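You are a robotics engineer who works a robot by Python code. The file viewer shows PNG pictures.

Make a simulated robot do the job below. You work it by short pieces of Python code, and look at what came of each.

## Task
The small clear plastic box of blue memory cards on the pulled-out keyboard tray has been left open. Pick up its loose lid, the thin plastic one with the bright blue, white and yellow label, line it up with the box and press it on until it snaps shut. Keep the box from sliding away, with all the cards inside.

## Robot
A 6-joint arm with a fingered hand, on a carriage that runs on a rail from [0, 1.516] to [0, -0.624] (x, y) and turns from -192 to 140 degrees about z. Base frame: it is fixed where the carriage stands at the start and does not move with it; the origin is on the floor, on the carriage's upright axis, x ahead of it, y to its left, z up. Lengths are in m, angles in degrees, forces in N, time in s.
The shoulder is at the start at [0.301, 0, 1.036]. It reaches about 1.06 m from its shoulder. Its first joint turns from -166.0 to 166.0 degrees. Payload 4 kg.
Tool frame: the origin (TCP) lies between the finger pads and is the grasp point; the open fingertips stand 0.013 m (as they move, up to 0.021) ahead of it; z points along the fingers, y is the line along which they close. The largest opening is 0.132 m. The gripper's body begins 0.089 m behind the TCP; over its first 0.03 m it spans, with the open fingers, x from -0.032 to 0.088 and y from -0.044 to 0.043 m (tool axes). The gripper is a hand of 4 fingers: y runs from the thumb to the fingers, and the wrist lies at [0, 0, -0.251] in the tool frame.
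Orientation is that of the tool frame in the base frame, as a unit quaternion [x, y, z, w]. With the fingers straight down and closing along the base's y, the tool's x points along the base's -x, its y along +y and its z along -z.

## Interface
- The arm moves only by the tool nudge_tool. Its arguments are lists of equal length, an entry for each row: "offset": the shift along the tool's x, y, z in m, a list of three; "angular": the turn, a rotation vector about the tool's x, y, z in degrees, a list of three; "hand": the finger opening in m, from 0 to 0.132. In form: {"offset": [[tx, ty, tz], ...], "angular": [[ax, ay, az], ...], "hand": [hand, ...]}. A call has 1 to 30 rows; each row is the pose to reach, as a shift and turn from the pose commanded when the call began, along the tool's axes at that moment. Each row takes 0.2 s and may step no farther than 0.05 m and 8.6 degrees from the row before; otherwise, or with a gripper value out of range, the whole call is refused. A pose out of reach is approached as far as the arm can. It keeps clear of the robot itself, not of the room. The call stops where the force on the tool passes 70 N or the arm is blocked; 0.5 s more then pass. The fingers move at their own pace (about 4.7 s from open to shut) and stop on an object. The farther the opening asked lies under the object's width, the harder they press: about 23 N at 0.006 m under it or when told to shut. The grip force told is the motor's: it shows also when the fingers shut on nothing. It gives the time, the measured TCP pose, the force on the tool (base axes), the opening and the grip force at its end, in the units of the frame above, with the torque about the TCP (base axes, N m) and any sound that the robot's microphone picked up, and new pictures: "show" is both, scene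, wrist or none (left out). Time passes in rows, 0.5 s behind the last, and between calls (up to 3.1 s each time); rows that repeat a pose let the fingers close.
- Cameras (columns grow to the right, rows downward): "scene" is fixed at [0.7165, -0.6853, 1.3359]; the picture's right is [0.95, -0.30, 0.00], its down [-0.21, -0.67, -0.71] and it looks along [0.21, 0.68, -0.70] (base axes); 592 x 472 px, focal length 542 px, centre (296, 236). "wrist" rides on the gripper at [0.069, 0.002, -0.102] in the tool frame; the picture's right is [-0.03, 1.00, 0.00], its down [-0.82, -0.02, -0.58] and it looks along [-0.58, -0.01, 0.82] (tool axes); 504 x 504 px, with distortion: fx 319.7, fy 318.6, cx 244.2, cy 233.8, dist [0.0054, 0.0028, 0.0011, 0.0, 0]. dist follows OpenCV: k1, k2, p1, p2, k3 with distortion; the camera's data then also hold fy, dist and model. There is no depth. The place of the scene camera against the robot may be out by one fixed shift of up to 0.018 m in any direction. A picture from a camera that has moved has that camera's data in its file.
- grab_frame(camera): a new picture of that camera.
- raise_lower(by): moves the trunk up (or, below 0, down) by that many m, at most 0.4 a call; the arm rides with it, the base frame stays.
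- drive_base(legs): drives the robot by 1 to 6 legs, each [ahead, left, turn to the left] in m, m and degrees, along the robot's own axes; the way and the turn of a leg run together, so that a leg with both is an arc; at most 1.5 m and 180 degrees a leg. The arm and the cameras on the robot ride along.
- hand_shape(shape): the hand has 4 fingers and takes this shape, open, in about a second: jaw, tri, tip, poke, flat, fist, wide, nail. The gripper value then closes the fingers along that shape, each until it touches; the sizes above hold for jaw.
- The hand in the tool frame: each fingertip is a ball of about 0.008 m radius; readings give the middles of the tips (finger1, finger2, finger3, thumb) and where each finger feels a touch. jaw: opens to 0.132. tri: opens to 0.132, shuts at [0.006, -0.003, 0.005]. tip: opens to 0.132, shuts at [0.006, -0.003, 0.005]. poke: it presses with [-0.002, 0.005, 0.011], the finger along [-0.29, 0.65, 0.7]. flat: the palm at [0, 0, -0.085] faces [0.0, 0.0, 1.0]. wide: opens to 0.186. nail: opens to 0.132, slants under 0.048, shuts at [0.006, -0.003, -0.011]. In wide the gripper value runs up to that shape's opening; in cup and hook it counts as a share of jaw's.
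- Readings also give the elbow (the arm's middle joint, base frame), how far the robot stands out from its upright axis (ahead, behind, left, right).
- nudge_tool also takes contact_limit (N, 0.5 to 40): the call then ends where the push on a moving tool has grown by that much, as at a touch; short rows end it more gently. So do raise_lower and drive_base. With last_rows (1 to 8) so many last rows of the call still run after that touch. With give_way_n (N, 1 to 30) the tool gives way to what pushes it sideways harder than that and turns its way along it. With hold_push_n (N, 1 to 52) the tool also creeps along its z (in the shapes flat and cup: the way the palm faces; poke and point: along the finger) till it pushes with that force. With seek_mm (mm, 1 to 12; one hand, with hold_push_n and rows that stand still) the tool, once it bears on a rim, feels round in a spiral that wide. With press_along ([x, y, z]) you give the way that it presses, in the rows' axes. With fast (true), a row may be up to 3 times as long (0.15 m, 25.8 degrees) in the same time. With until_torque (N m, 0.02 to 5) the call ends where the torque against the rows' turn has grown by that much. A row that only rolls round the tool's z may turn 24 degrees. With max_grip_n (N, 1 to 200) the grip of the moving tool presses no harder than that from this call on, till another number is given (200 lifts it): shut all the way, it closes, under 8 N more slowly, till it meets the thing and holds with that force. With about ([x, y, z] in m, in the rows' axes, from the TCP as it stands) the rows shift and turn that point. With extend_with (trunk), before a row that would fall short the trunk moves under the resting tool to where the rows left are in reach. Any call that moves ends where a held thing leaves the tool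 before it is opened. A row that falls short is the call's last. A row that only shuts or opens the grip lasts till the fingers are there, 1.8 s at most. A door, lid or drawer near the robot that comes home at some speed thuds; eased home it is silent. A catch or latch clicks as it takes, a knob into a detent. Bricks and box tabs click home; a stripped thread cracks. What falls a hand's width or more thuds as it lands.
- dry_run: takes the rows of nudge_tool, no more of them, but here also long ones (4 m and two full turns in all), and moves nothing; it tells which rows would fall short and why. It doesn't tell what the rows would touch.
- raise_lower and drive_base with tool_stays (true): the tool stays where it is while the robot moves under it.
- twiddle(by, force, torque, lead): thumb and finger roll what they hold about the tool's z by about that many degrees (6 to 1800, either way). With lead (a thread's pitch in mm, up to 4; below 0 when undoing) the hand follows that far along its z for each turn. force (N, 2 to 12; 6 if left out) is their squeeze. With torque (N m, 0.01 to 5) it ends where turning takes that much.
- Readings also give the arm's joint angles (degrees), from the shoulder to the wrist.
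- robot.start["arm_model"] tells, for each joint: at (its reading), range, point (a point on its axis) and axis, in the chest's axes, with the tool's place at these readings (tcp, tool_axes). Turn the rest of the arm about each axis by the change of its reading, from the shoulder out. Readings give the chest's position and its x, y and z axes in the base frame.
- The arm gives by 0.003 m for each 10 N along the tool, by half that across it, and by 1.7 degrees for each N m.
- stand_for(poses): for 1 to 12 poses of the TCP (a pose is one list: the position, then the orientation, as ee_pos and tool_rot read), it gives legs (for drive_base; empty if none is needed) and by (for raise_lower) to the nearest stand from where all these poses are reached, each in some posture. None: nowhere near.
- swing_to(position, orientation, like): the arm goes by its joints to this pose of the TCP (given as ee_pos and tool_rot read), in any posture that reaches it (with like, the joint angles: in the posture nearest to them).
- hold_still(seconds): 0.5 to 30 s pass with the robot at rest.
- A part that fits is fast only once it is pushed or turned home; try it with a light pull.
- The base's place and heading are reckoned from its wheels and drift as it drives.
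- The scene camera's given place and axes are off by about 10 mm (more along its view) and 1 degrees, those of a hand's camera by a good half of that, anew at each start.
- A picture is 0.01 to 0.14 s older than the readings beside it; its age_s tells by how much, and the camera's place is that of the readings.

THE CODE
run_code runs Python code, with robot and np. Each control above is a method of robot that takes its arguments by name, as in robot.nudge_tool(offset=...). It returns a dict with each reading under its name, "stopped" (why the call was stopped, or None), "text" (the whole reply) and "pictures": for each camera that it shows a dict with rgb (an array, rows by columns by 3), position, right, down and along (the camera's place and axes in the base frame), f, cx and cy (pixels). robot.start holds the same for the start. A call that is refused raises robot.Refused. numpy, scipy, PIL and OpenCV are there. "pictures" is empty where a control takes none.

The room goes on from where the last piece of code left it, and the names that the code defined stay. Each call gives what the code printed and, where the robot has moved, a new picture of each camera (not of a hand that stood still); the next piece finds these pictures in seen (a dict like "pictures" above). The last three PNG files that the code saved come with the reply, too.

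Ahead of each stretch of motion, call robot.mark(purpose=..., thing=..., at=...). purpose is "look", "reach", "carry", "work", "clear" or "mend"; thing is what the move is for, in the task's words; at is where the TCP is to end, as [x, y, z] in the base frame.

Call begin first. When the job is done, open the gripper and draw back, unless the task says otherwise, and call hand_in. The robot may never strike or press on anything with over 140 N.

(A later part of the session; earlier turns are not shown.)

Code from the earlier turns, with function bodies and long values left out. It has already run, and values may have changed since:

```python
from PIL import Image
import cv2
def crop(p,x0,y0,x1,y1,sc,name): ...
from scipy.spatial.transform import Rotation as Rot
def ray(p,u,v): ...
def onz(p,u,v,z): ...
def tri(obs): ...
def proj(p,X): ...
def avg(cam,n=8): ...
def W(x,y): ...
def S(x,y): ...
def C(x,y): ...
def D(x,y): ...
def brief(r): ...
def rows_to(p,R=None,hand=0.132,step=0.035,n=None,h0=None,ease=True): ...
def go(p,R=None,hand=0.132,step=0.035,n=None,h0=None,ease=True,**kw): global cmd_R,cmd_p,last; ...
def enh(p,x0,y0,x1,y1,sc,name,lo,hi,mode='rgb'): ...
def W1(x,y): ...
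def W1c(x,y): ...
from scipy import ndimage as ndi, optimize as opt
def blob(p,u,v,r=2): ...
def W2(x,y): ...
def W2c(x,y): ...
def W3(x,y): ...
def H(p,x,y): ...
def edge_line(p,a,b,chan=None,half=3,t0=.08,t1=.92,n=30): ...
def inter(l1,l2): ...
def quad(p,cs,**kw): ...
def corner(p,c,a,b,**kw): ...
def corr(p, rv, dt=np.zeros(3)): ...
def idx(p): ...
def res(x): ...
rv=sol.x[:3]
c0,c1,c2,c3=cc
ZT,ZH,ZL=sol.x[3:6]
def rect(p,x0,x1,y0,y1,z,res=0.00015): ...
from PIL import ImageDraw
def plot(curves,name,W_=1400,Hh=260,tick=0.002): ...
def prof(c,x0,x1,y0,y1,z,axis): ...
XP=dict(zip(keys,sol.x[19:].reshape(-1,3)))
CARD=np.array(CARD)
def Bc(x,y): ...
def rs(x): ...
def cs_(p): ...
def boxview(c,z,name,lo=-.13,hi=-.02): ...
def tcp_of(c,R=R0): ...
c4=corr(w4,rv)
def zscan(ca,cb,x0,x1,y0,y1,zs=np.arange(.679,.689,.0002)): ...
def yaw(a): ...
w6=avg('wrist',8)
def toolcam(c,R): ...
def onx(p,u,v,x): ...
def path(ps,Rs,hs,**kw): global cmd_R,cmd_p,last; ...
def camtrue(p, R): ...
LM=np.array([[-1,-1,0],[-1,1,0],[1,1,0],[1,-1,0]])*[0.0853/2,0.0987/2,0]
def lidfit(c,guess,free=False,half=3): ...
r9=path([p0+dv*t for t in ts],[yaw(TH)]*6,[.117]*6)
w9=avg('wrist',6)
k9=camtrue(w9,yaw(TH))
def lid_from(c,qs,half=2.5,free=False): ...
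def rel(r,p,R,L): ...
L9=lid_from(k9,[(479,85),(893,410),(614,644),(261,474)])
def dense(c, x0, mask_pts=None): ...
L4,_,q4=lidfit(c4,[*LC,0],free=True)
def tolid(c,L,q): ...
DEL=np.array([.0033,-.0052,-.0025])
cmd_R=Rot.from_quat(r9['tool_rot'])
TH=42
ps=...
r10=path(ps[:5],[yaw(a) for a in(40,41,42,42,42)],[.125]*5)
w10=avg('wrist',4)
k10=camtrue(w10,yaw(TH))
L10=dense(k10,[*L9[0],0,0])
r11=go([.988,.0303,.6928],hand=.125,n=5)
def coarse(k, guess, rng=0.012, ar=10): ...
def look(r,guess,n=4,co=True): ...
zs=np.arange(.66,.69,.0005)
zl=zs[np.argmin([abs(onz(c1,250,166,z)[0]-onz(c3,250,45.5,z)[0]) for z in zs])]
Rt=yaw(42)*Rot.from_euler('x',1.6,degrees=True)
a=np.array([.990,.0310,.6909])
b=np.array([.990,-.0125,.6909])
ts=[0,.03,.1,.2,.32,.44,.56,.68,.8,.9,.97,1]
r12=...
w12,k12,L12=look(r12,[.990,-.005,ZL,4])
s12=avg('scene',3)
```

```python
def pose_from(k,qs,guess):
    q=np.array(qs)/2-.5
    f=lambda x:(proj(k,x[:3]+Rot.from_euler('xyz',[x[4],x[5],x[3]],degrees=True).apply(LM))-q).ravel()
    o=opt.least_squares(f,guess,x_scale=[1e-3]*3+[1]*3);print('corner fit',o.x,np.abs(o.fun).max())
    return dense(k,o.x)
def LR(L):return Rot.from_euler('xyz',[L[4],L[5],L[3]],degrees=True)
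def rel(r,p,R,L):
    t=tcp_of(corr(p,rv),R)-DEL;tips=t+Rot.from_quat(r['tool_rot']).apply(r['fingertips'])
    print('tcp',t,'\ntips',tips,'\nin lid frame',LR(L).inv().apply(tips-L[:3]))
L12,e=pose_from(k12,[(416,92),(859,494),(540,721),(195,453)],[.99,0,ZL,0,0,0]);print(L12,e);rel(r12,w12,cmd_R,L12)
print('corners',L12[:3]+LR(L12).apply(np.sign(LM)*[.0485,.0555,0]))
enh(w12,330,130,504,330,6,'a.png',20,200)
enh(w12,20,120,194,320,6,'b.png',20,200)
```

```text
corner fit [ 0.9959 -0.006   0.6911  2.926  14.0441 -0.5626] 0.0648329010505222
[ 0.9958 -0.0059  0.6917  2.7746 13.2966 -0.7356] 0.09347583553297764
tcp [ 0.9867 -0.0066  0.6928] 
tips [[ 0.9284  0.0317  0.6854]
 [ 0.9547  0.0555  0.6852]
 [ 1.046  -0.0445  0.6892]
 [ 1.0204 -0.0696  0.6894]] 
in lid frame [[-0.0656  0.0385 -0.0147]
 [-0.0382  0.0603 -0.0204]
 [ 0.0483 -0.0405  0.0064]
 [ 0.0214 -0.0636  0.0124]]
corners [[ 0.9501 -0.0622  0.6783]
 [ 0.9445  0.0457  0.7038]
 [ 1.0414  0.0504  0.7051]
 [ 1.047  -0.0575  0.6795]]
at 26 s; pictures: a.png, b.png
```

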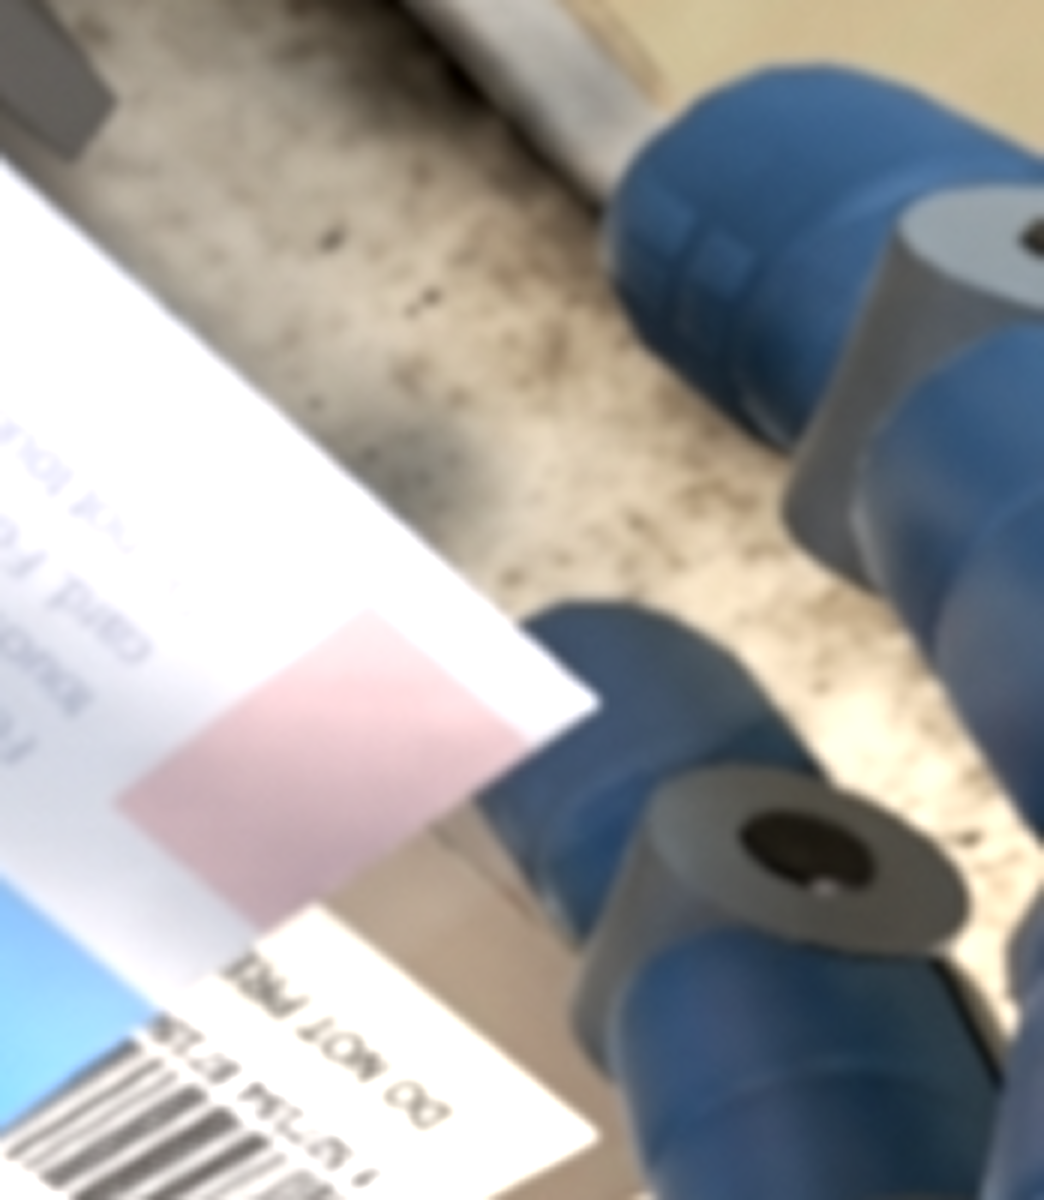

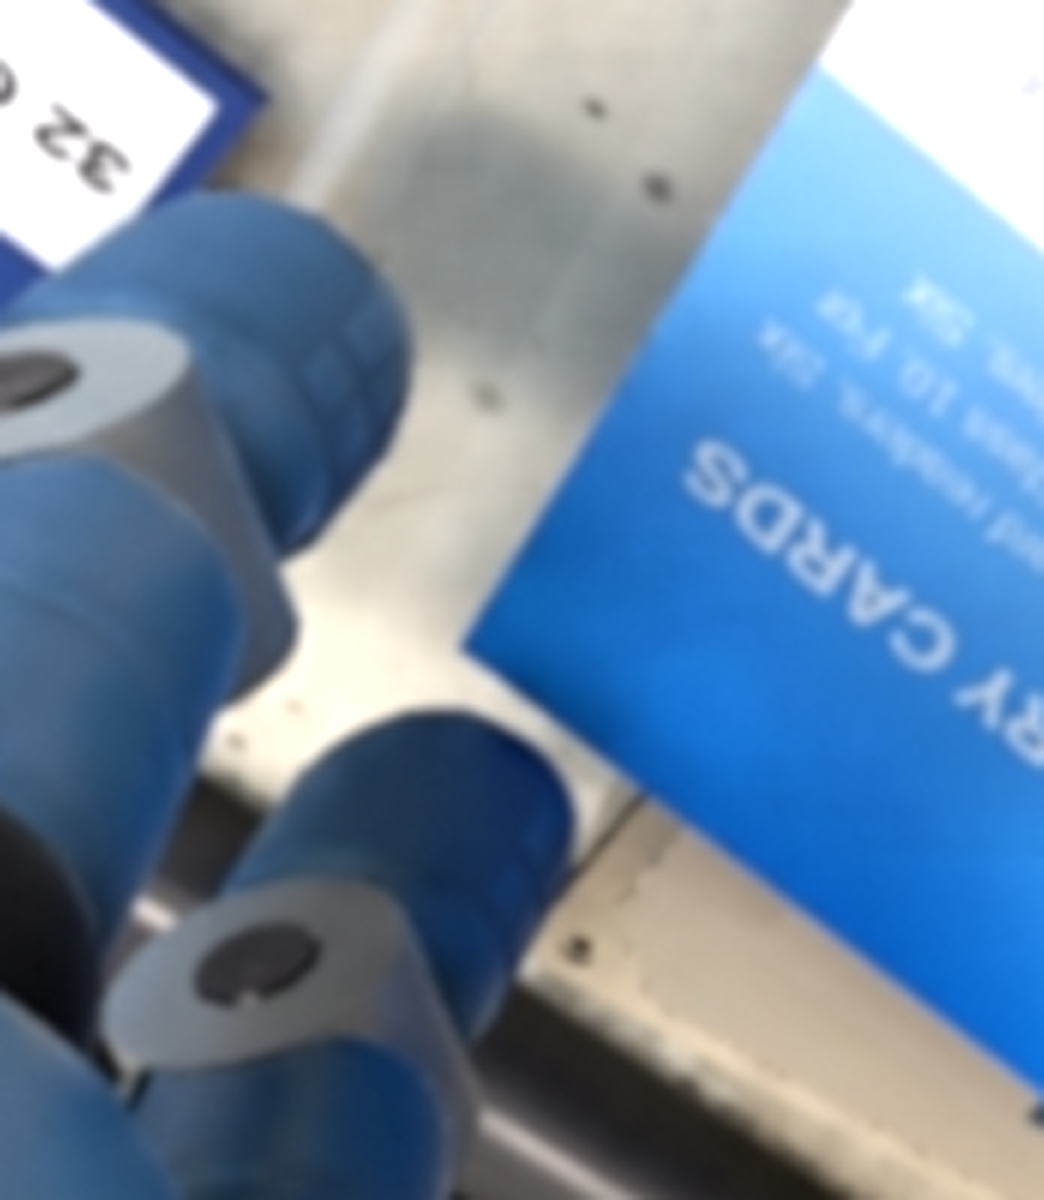

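```python
cmd_p=(np.array(r12['ee_pos'])+2*tcp_of(corr(w12,rv),cmd_R))/3;print(cmd_p)
robot.mark(purpose='mend',thing='lid',at=[.9948,-.0097,.6965])
def yt(a,t):return yaw(a)*Rot.from_euler('x',t,degrees=True)
r13=path([[.9902,-.0115,.6920],[.9905,-.0110,.6935],[.9915,-.0105,.6950],[.993,-.010,.6960],[.9948,-.0097,.6965]],[yt(42,1.6),yt(42,1.5),yt(43,1.2),yt(44.5,.8),yt(46,.4)],[.132]*5)
w13,k13,L13=look(r13,[.9955,-.005,ZL,3])
crop(w13,0,0,504,504,2,'a.png')
```

```text
[ 0.9902 -0.0118  0.6906]
clock: 27.7
ee_pos: [0.9958, -0.0096, 0.6972]
tool_rot: [-0.39, 0.921, -0.002, 0.003]
ft_force: [0.9, -0.6, 0.4]
ft_torque: [0.0, 0.02, 0.03]
width: 0.1316
grasp_force: 0.1
shape: jaw
fingertips: [[0.0173, 0.0747, 0.0054], [-0.0182, 0.0744, 0.0049], [-0.0185, -0.0735, 0.0055], [0.0172, -0.0743, 0.0047]]
joint angles: [0.7, 64.0, 0.0, 71.0, -0.2, 44.7, -136.5]
elbow: [0.6993, -0.0062, 1.1857]
joints allow a turn about the tool's z of: [310.0, -30.0]
trunk travel left (down, up): [-0.351, 0.278]
robot x, y, heading: [0.0002, 0.0025, -0.1]
stands out: [1.073, 0.3, 1.746, 0.854]
chest position: [0.3002, -0.0006, 1.0353]
chest axes: [[1.0, 0.0, 0.0], [0.0, 1.0, 0.0], [0.0, 0.0, 1.0]]
noise 2.0802806900601922
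lid (array([ 0.9964, -0.0044,  0.6849,  2.8382, -0.1697,  0.2186]), np.float64(0.08672705696574134))
tcp [ 0.9921 -0.005   0.6983] 
tips [[ 0.9264  0.0345  0.6924]
 [ 0.9514  0.0598  0.693 ]
 [ 1.0578 -0.0429  0.6933]
 [ 1.0335 -0.0691  0.694 ]] 
in lid frame [[-0.068   0.0423  0.0074]
 [-0.0419  0.0664  0.0082]
 [ 0.0593 -0.0415  0.0085]
 [ 0.0338 -0.0664  0.009 ]]
at 28 s; pictures: scene, wrist, a.png
```

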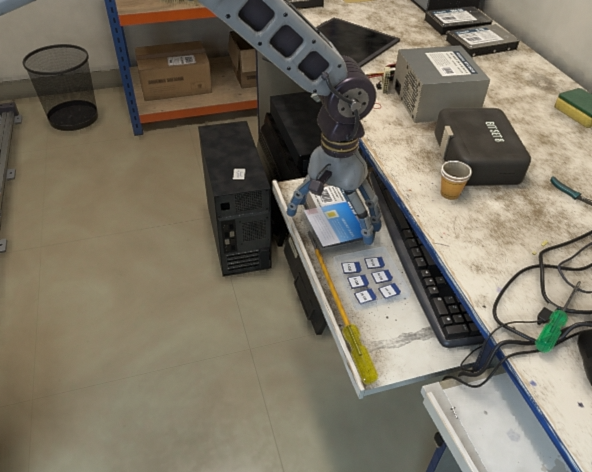

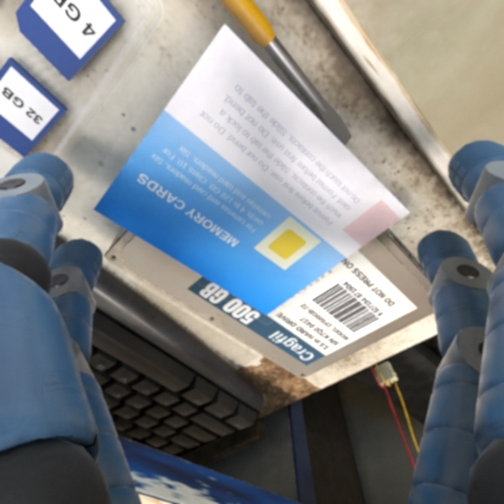

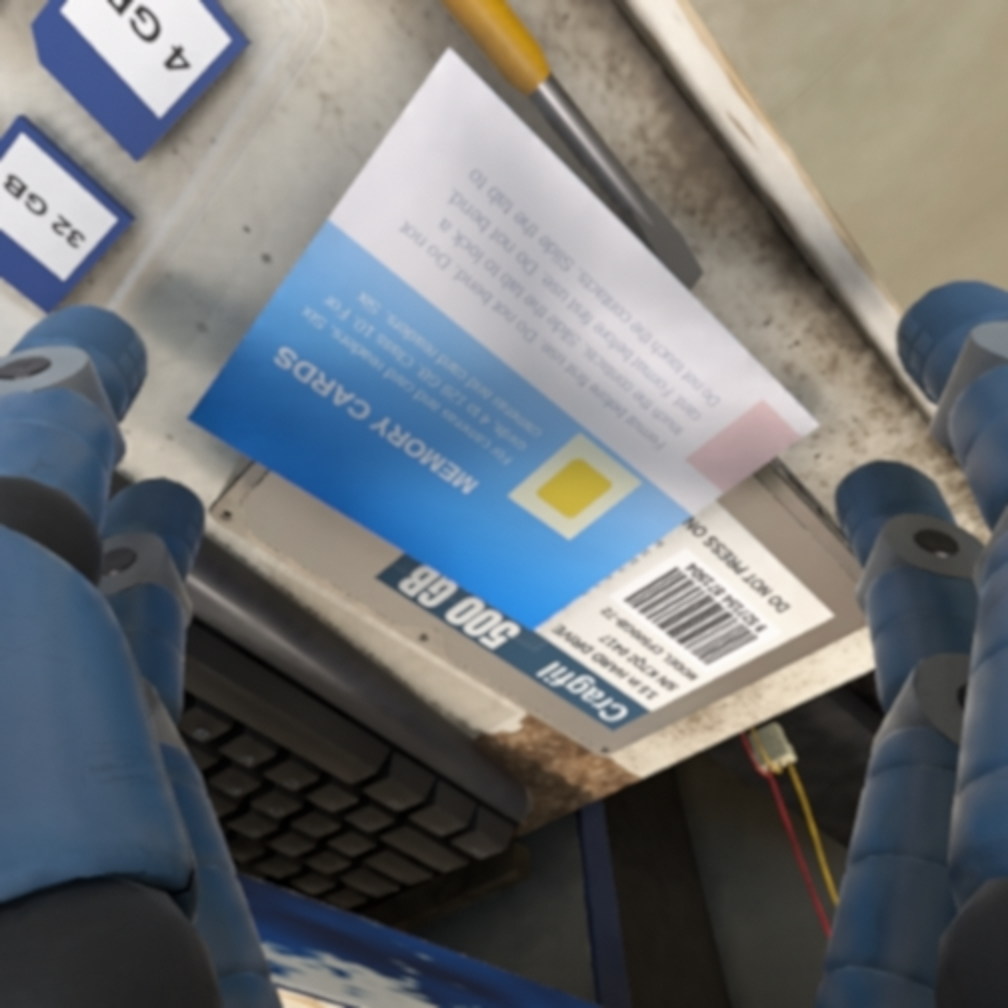

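```python
robot.mark(purpose='reach',thing='lid',at=[.9908,-.0157,.688])
ps=[[.9952,-.0099,.6945],[.9953,-.010,.6915],[.9953,-.010,.689],[.995,-.0103,.688],[.9935,-.012,.688],[.992,-.0142,.688],[.9908,-.0157,.688]]
r14=path(ps+[ps[-1]]*3,[yaw(46)]*10,[.132]*7+[.102]*3,max_grip_n=8)
w14,k14,L14=look(r14,[.99,-.009,ZL,5]);s14=avg('scene',3)
crop(w14,0,0,504,504,2,'a.png');crop(s14,270,170,410,310,7,'b.png')
```

```text
clock: 30.7
ee_pos: [0.9904, -0.0162, 0.6872]
tool_rot: [-0.389, 0.921, 0.0, 0.0]
ft_force: [1.6, -2.1, 0.3]
mean force: [-0.15, -0.51, 0.15]
ft_torque: [0.0, -0.03, 0.0]
width: 0.1138
grasp_force: 8.2
shape: jaw
fingertips: [[0.0177, 0.0618, 0.0065], [-0.0179, 0.0635, 0.0059], [-0.0181, -0.0629, 0.006], [0.0206, -0.0655, 0.0062]]
touch: [[0.0139, 0.0576, 0.0063], [-0.0145, 0.0594, 0.006], [-0.0152, -0.059, 0.0059], [0.0166, -0.0624, 0.0054]]
joint angles: [1.3, 64.6, 0.0, 71.1, 0.0, 44.3, -137.1]
elbow: [0.6982, -0.0107, 1.179]
joints allow a turn about the tool's z of: [310.0, -30.0]
trunk travel left (down, up): [-0.351, 0.278]
robot x, y, heading: [0.0002, 0.0025, -0.1]
stands out: [1.066, 0.3, 1.746, 0.854]
chest position: [0.3002, -0.0007, 1.0353]
chest axes: [[1.0, -0.0001, 0.0], [0.0001, 1.0, 0.0], [0.0, 0.0, 1.0]]
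noise 8.76825065320801
lid (array([ 0.9892, -0.0122,  0.6853,  5.2061, -0.2024,  0.2354]), np.float64(0.08336954720855388))
tcp [ 0.9882 -0.0107  0.6905] 
tips [[ 0.9315  0.0197  0.684 ]
 [ 0.9551  0.0464  0.6846]
 [ 1.0459 -0.0416  0.6845]
 [ 1.0208 -0.0712  0.6843]] 
in lid frame [[-0.0545  0.0369 -0.0014]
 [-0.0286  0.0614 -0.0006]
 [ 0.0538 -0.0345 -0.0007]
 [ 0.0261 -0.0616 -0.0011]]
noise 1.0908503246187824
at 31 s; pictures: scene, wrist, a.png, b.png
```

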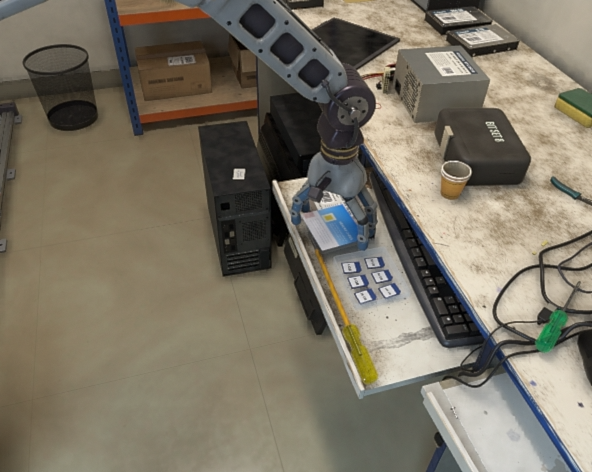

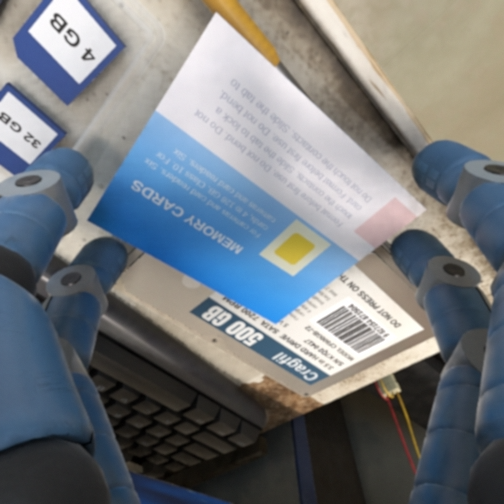

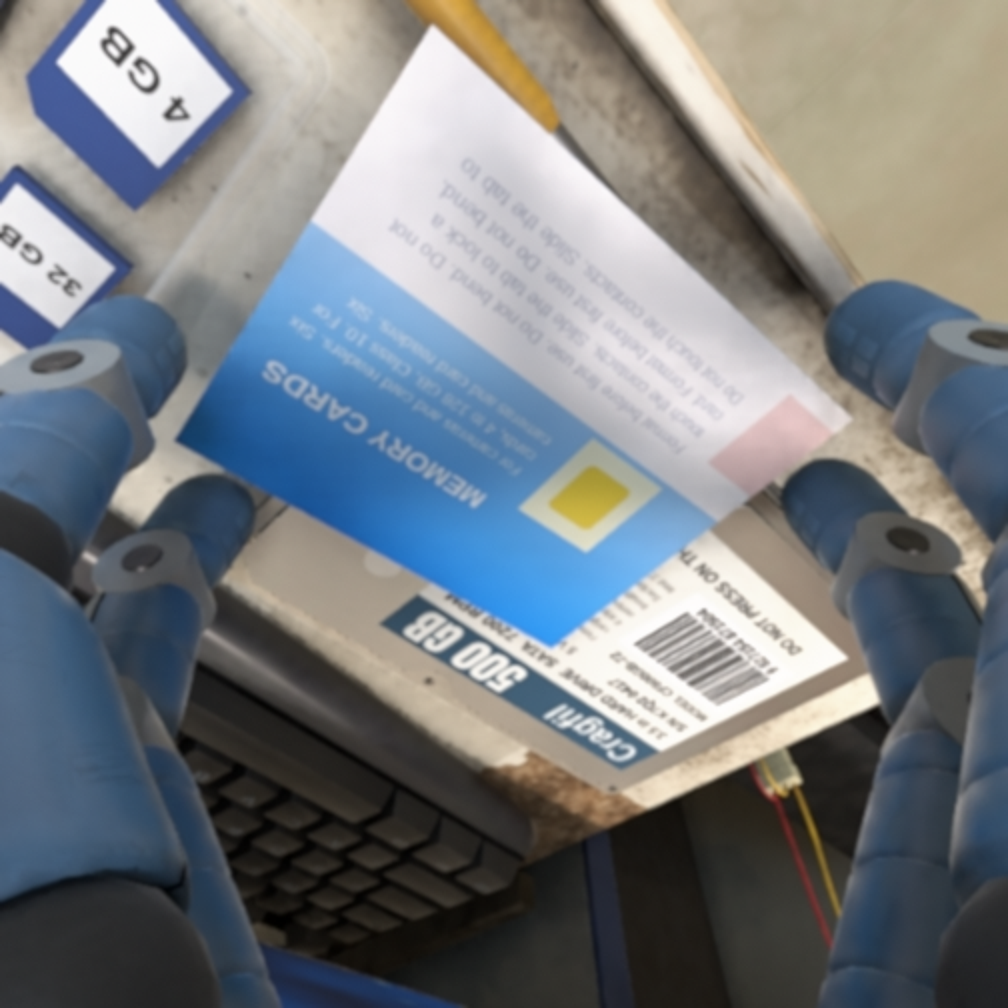

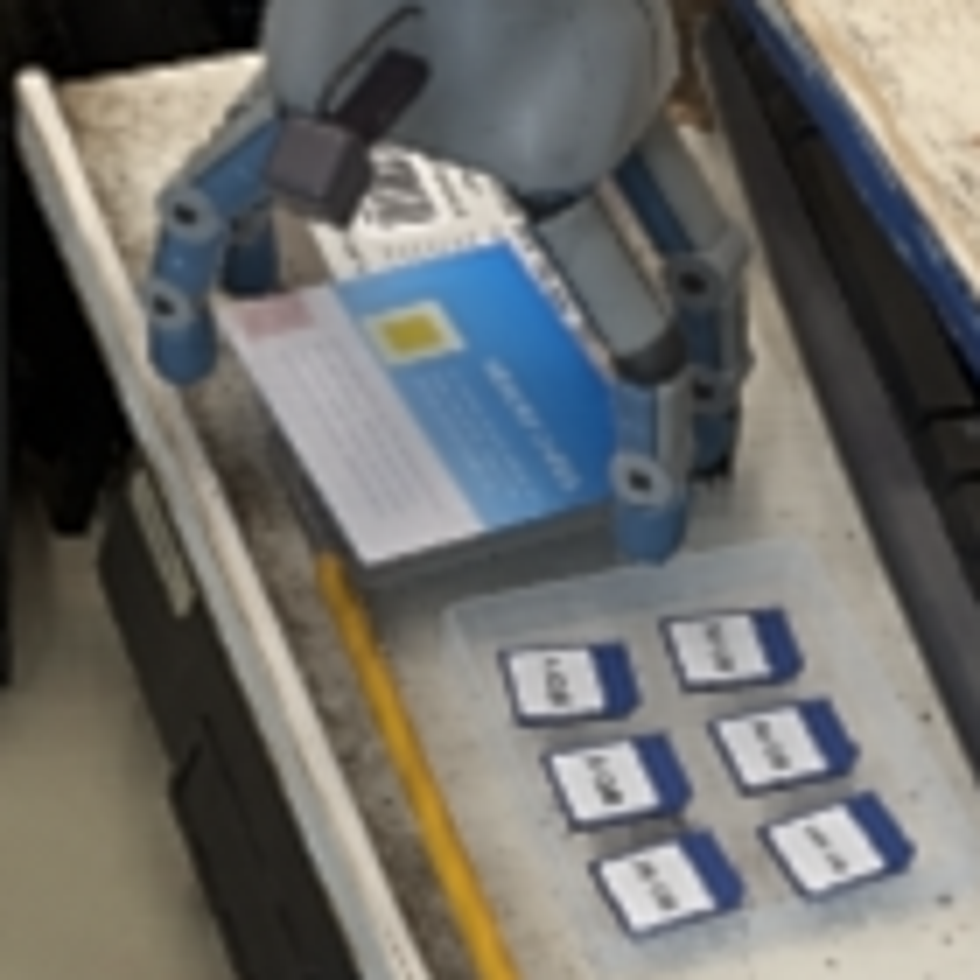

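```python
cen=[]
for P in CARD:
    m=P.mean(0);ax=(P[2]+P[3]-P[0]-P[1]);ax[2]=0;ax/=np.linalg.norm(ax);ay=np.array([-ax[1],ax[0],0]);m[2]=.6628
    g=[m+ax*(.003+sx*.016)+ay*sy*.012 for sx,sy in((-1,-1),(-1,1),(1,1),(1,-1))]
    pb=dict(c2);im=c2['rgbf'];pb['rgbf']=np.repeat(((im[...,2]-im[...,0]))[...,None],3,2)
    Q=np.array([onz(c2,*q,.6625) for q in quad(pb,proj(c2,np.array(g)),half=1.2,t0=.25,t1=.7,n=10)]);cen.append(Q.mean(0))
    print(Q.mean(0),np.linalg.norm(Q[1]-Q[0]),np.linalg.norm(Q[2]-Q[1]),np.degrees(np.arctan2(ax[1],ax[0])),m+ax*.003)
cen=np.array(cen);print(cen.mean(0))
p0=cmd_p.copy();Tb=np.array([1.0189,-.1328,.690])
robot.mark(purpose='carry',thing='lid',at=[1.0189,-.1328,.679])
ts=[0,0,.01,.06,.17,.32,.5,.68,.83,.94,.99,1];zs=[.691,.697,.702,.705,.705,.705,.704,.702,.699,.696,.692,.690]
r15=path([np.r_[(p0+(Tb-p0)*t)[:2],z] for t,z in zip(ts,zs)],[yaw(46+(40.7-46)*t) for t in ts],[.102]*len(ts))
w15,k15,L15=look(r15,[1.0165,-.129,.6875,0],n=16);s15=avg('scene',8)
crop(w15,0,0,504,504,2,'a.png');crop(s15,310,210,430,330,8,'b.png')
```

```text
[ 0.995  -0.1625  0.6625] 0.025340235410801014 0.03258338575200195 5.221461429542596 [ 0.9944 -0.1625  0.6628]
[ 0.9952 -0.1293  0.6625] 0.02529430380309954 0.032666015299278615 -1.851783256606126 [ 0.9943 -0.1292  0.6628]
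[ 0.9951 -0.0961  0.6625] 0.02549318478603141 0.032750082939909546 -9.678488118948751 [ 0.9946 -0.096   0.6628]
[ 1.0378 -0.1626  0.6625] 0.02587350060776362 0.033481014535895894 7.568870781339604 [ 1.0376 -0.1625  0.6628]
[ 1.0379 -0.1295  0.6625] 0.025124033471296752 0.032996529811850285 0.11782186093288767 [ 1.0376 -0.1293  0.6628]
[ 1.038  -0.0961  0.6625] 0.02512977751083534 0.033067254101926284 -6.881302828686702 [ 1.0379 -0.0961  0.6628]
[ 1.0165 -0.1294  0.6625]
clock: 33.6
ee_pos: [1.0201, -0.1331, 0.6918]
tool_rot: [-0.348, 0.937, 0.001, -0.001]
ft_force: [0.6, 0.7, -0.4]
ft_torque: [0.02, -0.02, 0.02]
width: 0.1145
grasp_force: 8.2
shape: jaw
fingertips: [[0.0178, 0.063, 0.0057], [-0.0179, 0.0635, 0.0059], [-0.0181, -0.0629, 0.006], [0.0181, -0.0667, 0.0058]]
touch: [[0.0142, 0.059, 0.0058], [-0.0152, 0.0591, 0.0067], [-0.0137, -0.0594, 0.0057], [0.0148, -0.062, 0.006]]
joint angles: [10.4, 69.7, 0.0, 58.7, -0.1, 51.5, -141.3]
elbow: [0.7029, -0.076, 1.1443]
joints allow a turn about the tool's z of: [310.0, -30.0]
trunk travel left (down, up): [-0.351, 0.278]
robot x, y, heading: [0.0002, 0.0025, -0.1]
stands out: [1.09, 0.3, 1.746, 0.854]
chest position: [0.3002, -0.0006, 1.0353]
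chest axes: [[1.0, 0.0, 0.0], [0.0, 1.0, 0.0], [0.0, 0.0, 1.0]]
noise 5.457439541859997
lid (array([ 1.0161, -0.1285,  0.688 ,  0.4521,  0.3566, -0.7901]), np.float64(0.09428919486782068))
tcp [ 1.0156 -0.1277  0.6935] 
tips [[ 0.961  -0.0916  0.688 ]
 [ 0.9877 -0.0679  0.6877]
 [ 1.0704 -0.1635  0.6873]
 [ 1.0454 -0.19    0.6875]] 
in lid frame [[-0.0548  0.0374  0.0005]
 [-0.0279  0.0609 -0.0003]
 [ 0.054  -0.0354 -0.0012]
 [ 0.0288 -0.0617 -0.0005]]
noise 1.0942588295720188
at 34 s; pictures: scene, wrist, a.png, b.png
```

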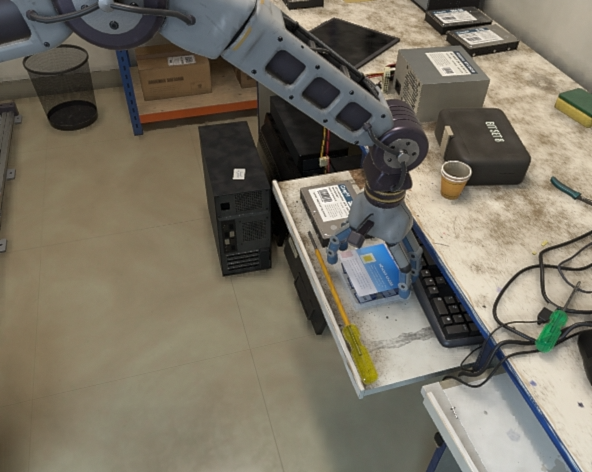

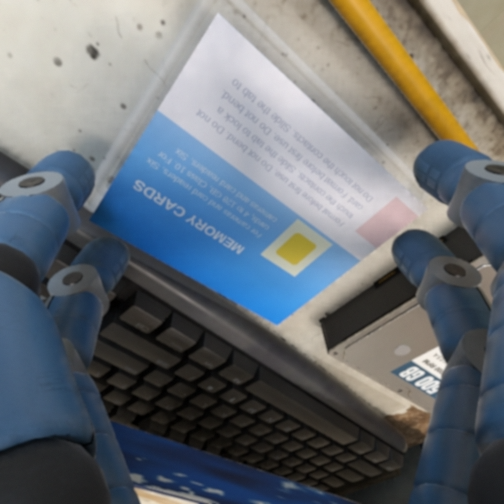

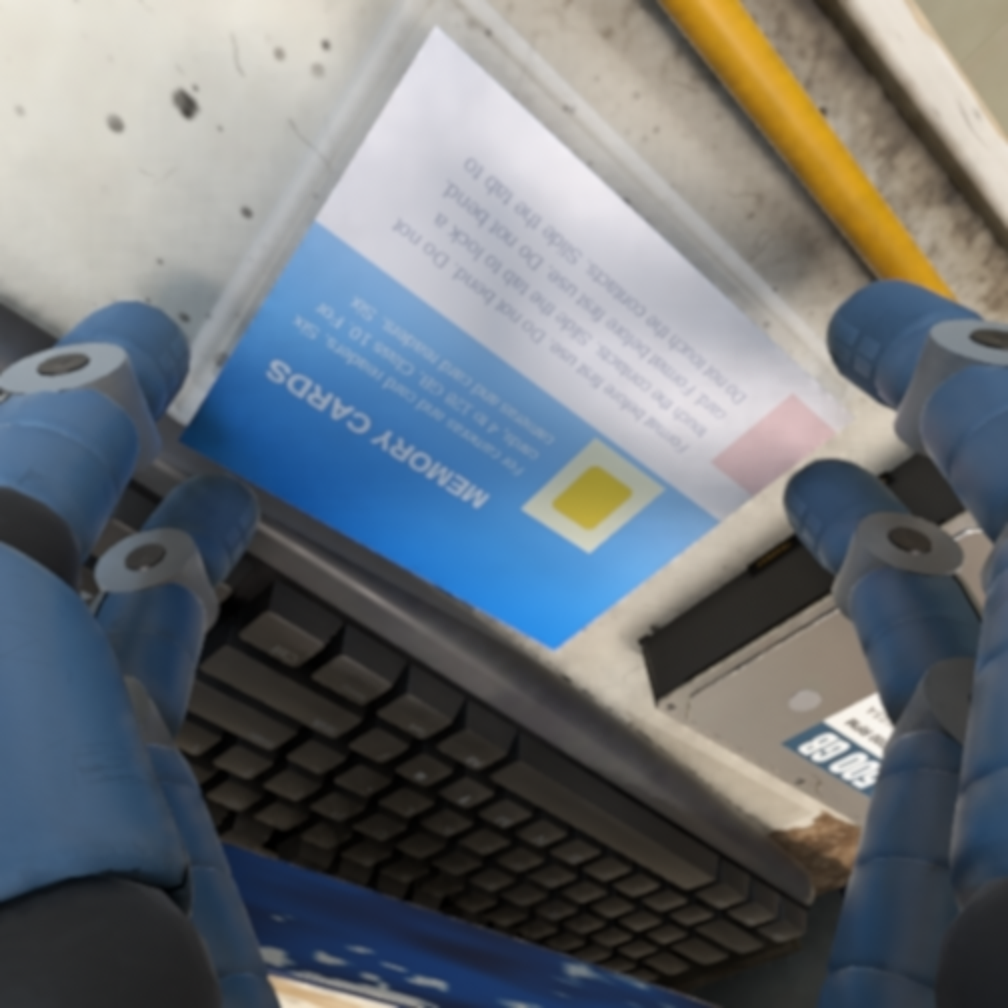

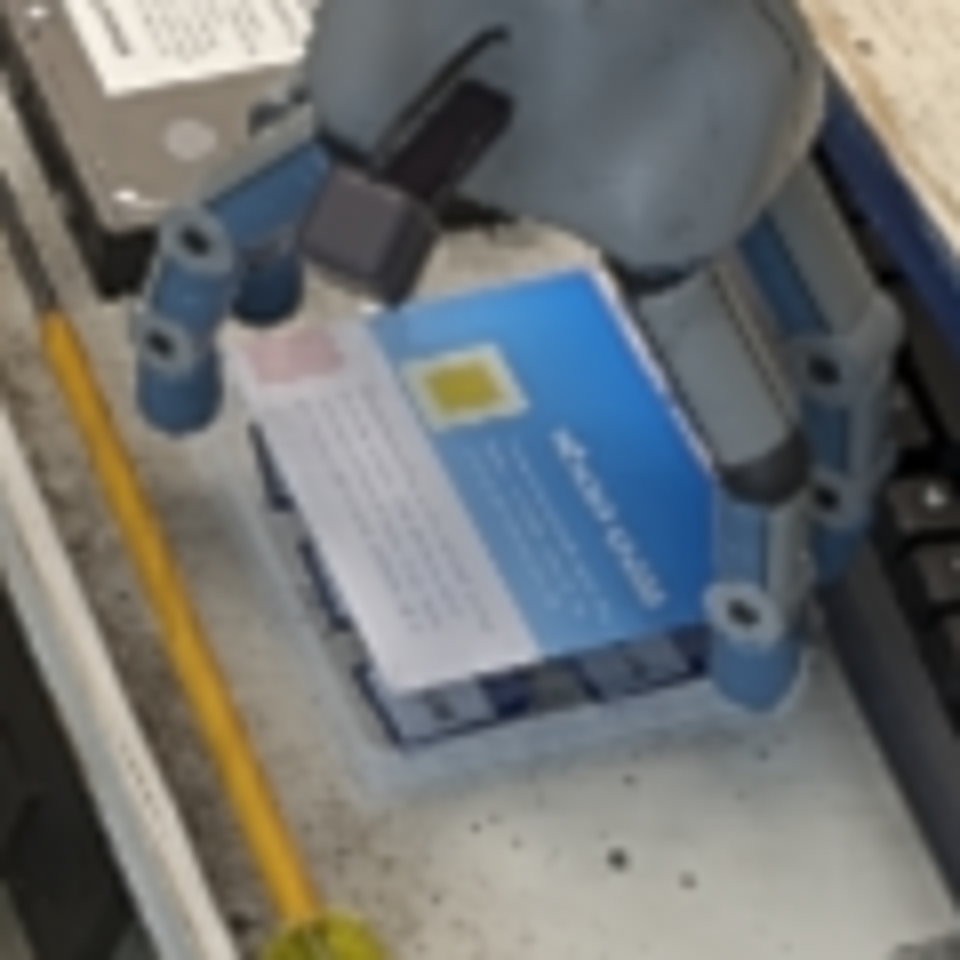

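```python
def blob2(p,u,v,sig,r=4):
    L=ndi.gaussian_laplace(p['rgbf'].mean(2),sig)
    iu,iv=int(round(u)),int(round(v))
    sub=L[iv-r:iv+r+1,iu-r:iu+r+1];j,i=np.unravel_index(sub.argmax(),sub.shape);iv+=j-r;iu+=i-r
    du=.5*(L[iv,iu-1]-L[iv,iu+1])/(L[iv,iu-1]-2*L[iv,iu]+L[iv,iu+1]);dv=.5*(L[iv-1,iu]-L[iv+1,iu])/(L[iv-1,iu]-2*L[iv,iu]+L[iv+1,iu])
    return np.array([iu+du,iv+dv])
for n,a,b in(('tL',(143,258),(84,329)),('tM',(176,224),(114,284)),('tN',(430,107),(386,131))):
    XP[n]=(onz(c1,*blob(*W1(*a))[1:],ZT)+onz(c2,*blob(*W2(*b))[1:],ZT))/2
def reloc(k,names):
    ob=[(XP[n],blob2(k,*proj(k,XP[n])[0],3.5 if n=='tA' else 2.0 if n[0]=='t' else 1.5)) for n in names]
    f=lambda x:np.r_[np.concatenate([proj(corr(k,x[:3],x[3:]),P)[0]-u for P,u in ob])/.4,x[:3]/np.radians(.15),x[3:]/.001]
    o=opt.least_squares(f,np.zeros(6),x_scale=1e-3,loss='soft_l1');kk=corr(k,o.x[:3],o.x[3:])
    print('reloc',np.degrees(o.x[:3]),kk['position']-k['position'],np.round(o.fun[:-6]*.4,2));return kk
NM=['tA','tB','tC','tJ','tL','tM','tN','hFL','hFM']
kk=reloc(k15,NM);Lr=dense(kk,L15)[0];print(Lr)
BOX=np.array([1.0164,-.1293])
def ortho(c,z,name,lo,hi,extra=None):
    im,xs,ys=rect(c,.95,1.09,-.215,-.045,z)
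    I=Image.fromarray((np.clip((im-lo)/(hi-lo),0,1)*255).astype(np.uint8));D_=ImageDraw.Draw(I)
    for x in np.arange(.95,1.09,.005):D_.line([(0,(x-.95)/.00015),(15,(x-.95)/.00015)],fill='red');D_.text((17,(x-.95)/.00015-5),'%.0f'%(x*1000),fill='red')
    for y in np.arange(-.21,-.045,.005):D_.line([((y+.215)/.00015,0),((y+.215)/.00015,15)],fill='red');D_.text(((y+.215)/.00015,17),'%.0f'%(y*1000),fill='red')
    for t in np.linspace(-1,1,15):
        for a,b in((t,1),(t,-1),(1,t),(-1,t)):
            u=(BOX[1]+b*.0555+.215)/.00015;v=(BOX[0]+a*.048-.95)/.00015;D_.ellipse([u-1.5,v-1.5,u+1.5,v+1.5],fill='red')
    I.save(name)
ortho(kk,.673,'a.png',90,210)
ortho(cs_(s15),Lr[2],'b.png',30,230)
k6b=reloc(camtrue(w6,yaw(45)),['tH','tK','hNL','hFM']);ortho(k6b,.673,'c.png',110,220)
```

```text
reloc [ 0.01   -0.0314 -0.1572] [ 0.0001 -0.0001 -0.0004] [-0.17 -0.66 -0.28 -1.2   0.25 -0.2  -1.76  1.28  0.16  0.06  0.08  0.36
 -0.09  0.49  0.47  0.05  0.85 -0.43]
[ 1.0162 -0.1287  0.6876  0.5523  0.2508 -0.7912]
reloc [ 0.1508 -0.0108  0.1094] [ 0.0001 -0.0005 -0.0004] [ 0.08 -0.03  0.12 -0.37 -0.38  0.72  0.12 -0.11]
at 34 s; pictures: a.png, b.png, c.png
```

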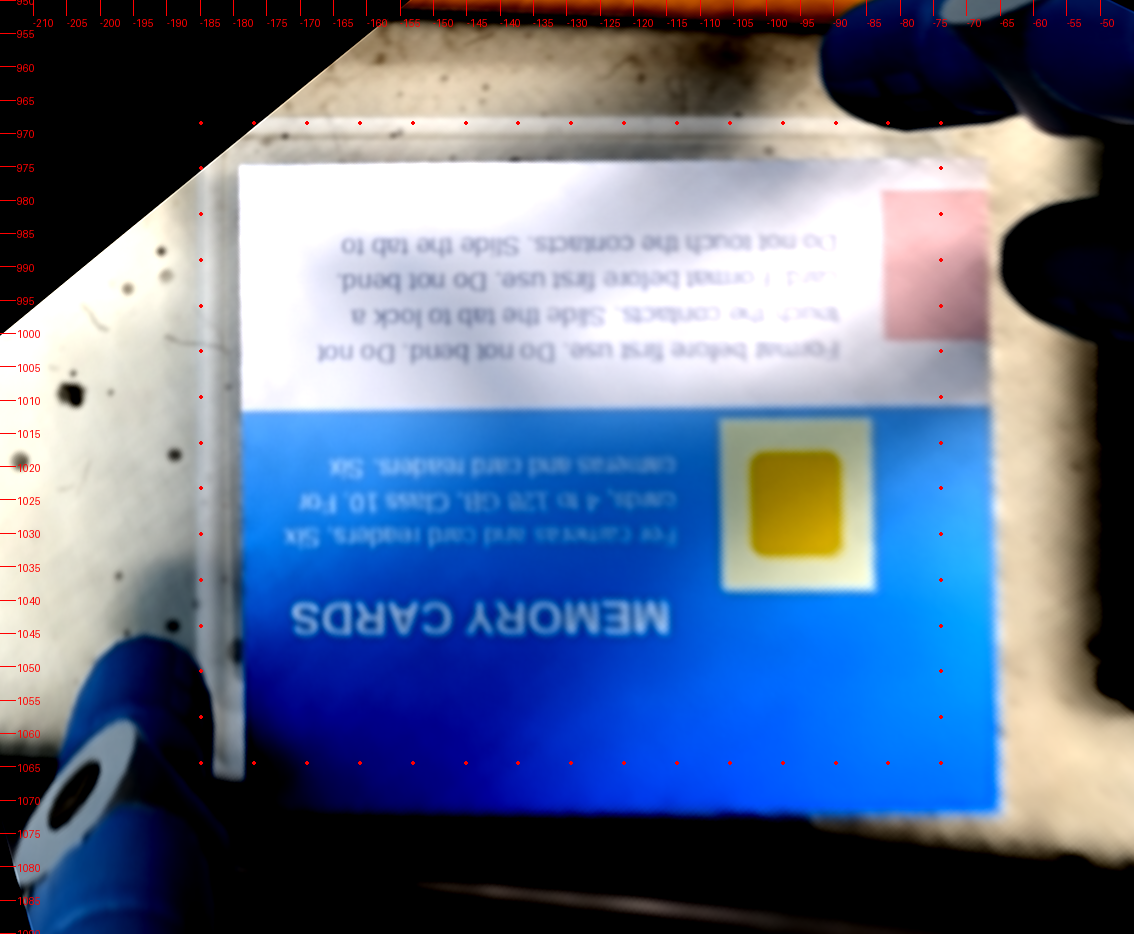

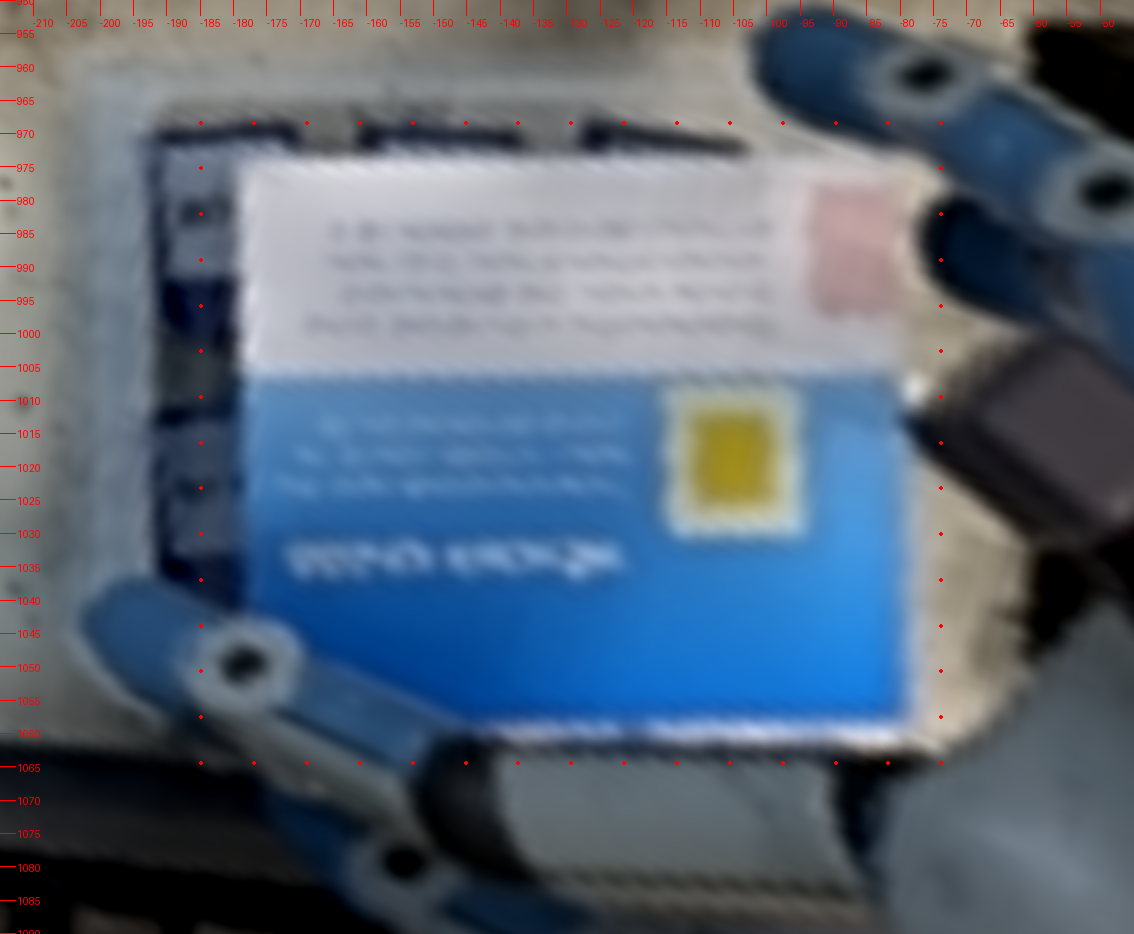

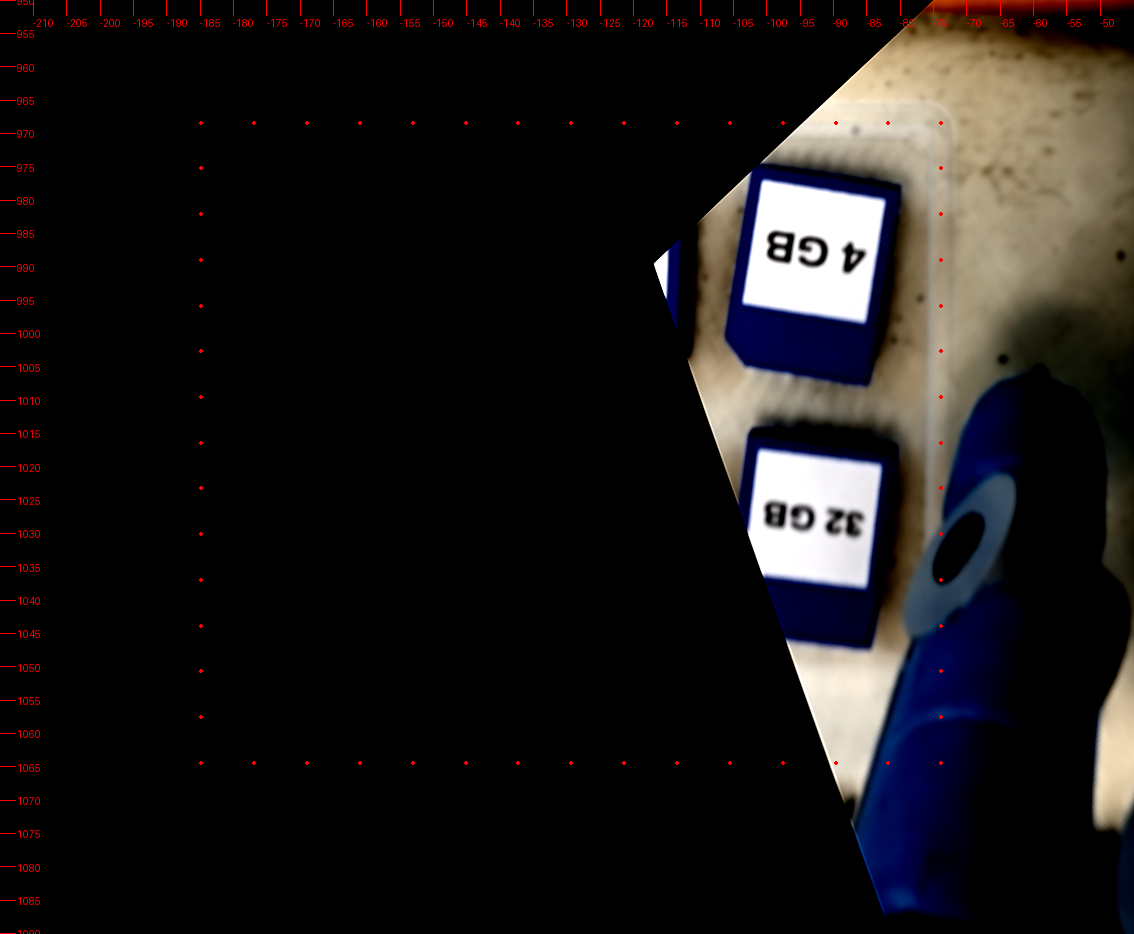

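```python
Rp=Rot.from_euler('y',.55,degrees=True)*yaw(40.1)
robot.mark(purpose='carry',thing='lid',at=[1.0191,-.1335,.678])
zs=np.linspace(.6875,.672,11)
r16=path([[1.0191,-.1335,z] for z in zs],[Rp]*len(zs),[.102]*len(zs),contact_limit=3.0)
if r16['stopped']:cmd_R=Rp
w16,k16,L16=look(r16,[1.0165,-.129,.676,0],n=16);s16=avg('scene',8)
kk=reloc(k16,['tA','tB','tC','tL','tM','hFL','hFM']);Lr=dense(kk,L16)[0];print(Lr)
ortho(kk,Lr[2]-.002,'a.png',90,210);crop(s16,310,210,430,330,8,'b.png')
```

```text
clock: 35.3
ee_pos: [1.0209, -0.1329, 0.6857]
tool_rot: [-0.342, 0.94, 0.0, -0.003]
ft_force: [-0.5, 0.6, 0.2]
ft_torque: [-0.07, -0.06, -0.02]
width: 0.1143
grasp_force: 8.1
shape: jaw
fingertips: [[0.0178, 0.063, 0.0057], [-0.0179, 0.0635, 0.0059], [-0.0185, -0.0615, 0.0059], [0.0181, -0.0667, 0.0058]]
touch: [[0.0144, 0.0594, 0.0067], [-0.0147, 0.059, 0.0059], [-0.0149, -0.0613, 0.0065], [0.015, -0.062, 0.0058]]
joint angles: [10.5, 70.7, 0.0, 57.5, -0.1, 52.1, -140.6]
elbow: [0.7091, -0.0747, 1.1383]
joints allow a turn about the tool's z of: [310.0, -30.0]
trunk travel left (down, up): [-0.351, 0.278]
robot x, y, heading: [0.0002, 0.0025, -0.1]
stands out: [1.09, 0.3, 1.746, 0.854]
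chest position: [0.3002, -0.0006, 1.0353]
chest axes: [[1.0, 0.0, 0.0], [0.0, 1.0, 0.0], [0.0, 0.0, 1.0]]
stopped in row 6: the force on the tool changed by as much as was asked; the commanded pose now lies on the row's line, as far along as the tool got
noise 2.663178941237364
lid (array([ 1.0218, -0.1246,  0.6775, -0.4924, -0.5161,  0.1781]), np.float64(0.7926094843259213))
tcp [ 1.0165 -0.1287  0.6875] 
tips [[ 0.9623 -0.0918  0.682 ]
 [ 0.9894 -0.0685  0.6816]
 [ 1.0701 -0.1639  0.6814]
 [ 1.0454 -0.1914  0.6817]] 
in lid frame [[-0.0598  0.0323  0.0046]
 [-0.033   0.0558  0.0045]
 [ 0.0486 -0.0389  0.0036]
 [ 0.0242 -0.0666  0.0036]]
noise 1.0947835186066135
reloc [ 0.0802 -0.0122 -0.15  ] [-0.0006 -0.0006 -0.0002] [-0.26 -0.46 -0.11 -0.95  0.08 -0.05  0.18  0.71 -0.07  0.97  0.02  0.12
  0.28 -0.33]
[ 1.0218 -0.1247  0.6765 -0.2667 -0.5815  0.2544]
at 35 s; pictures: scene, wrist, a.png, b.png
```

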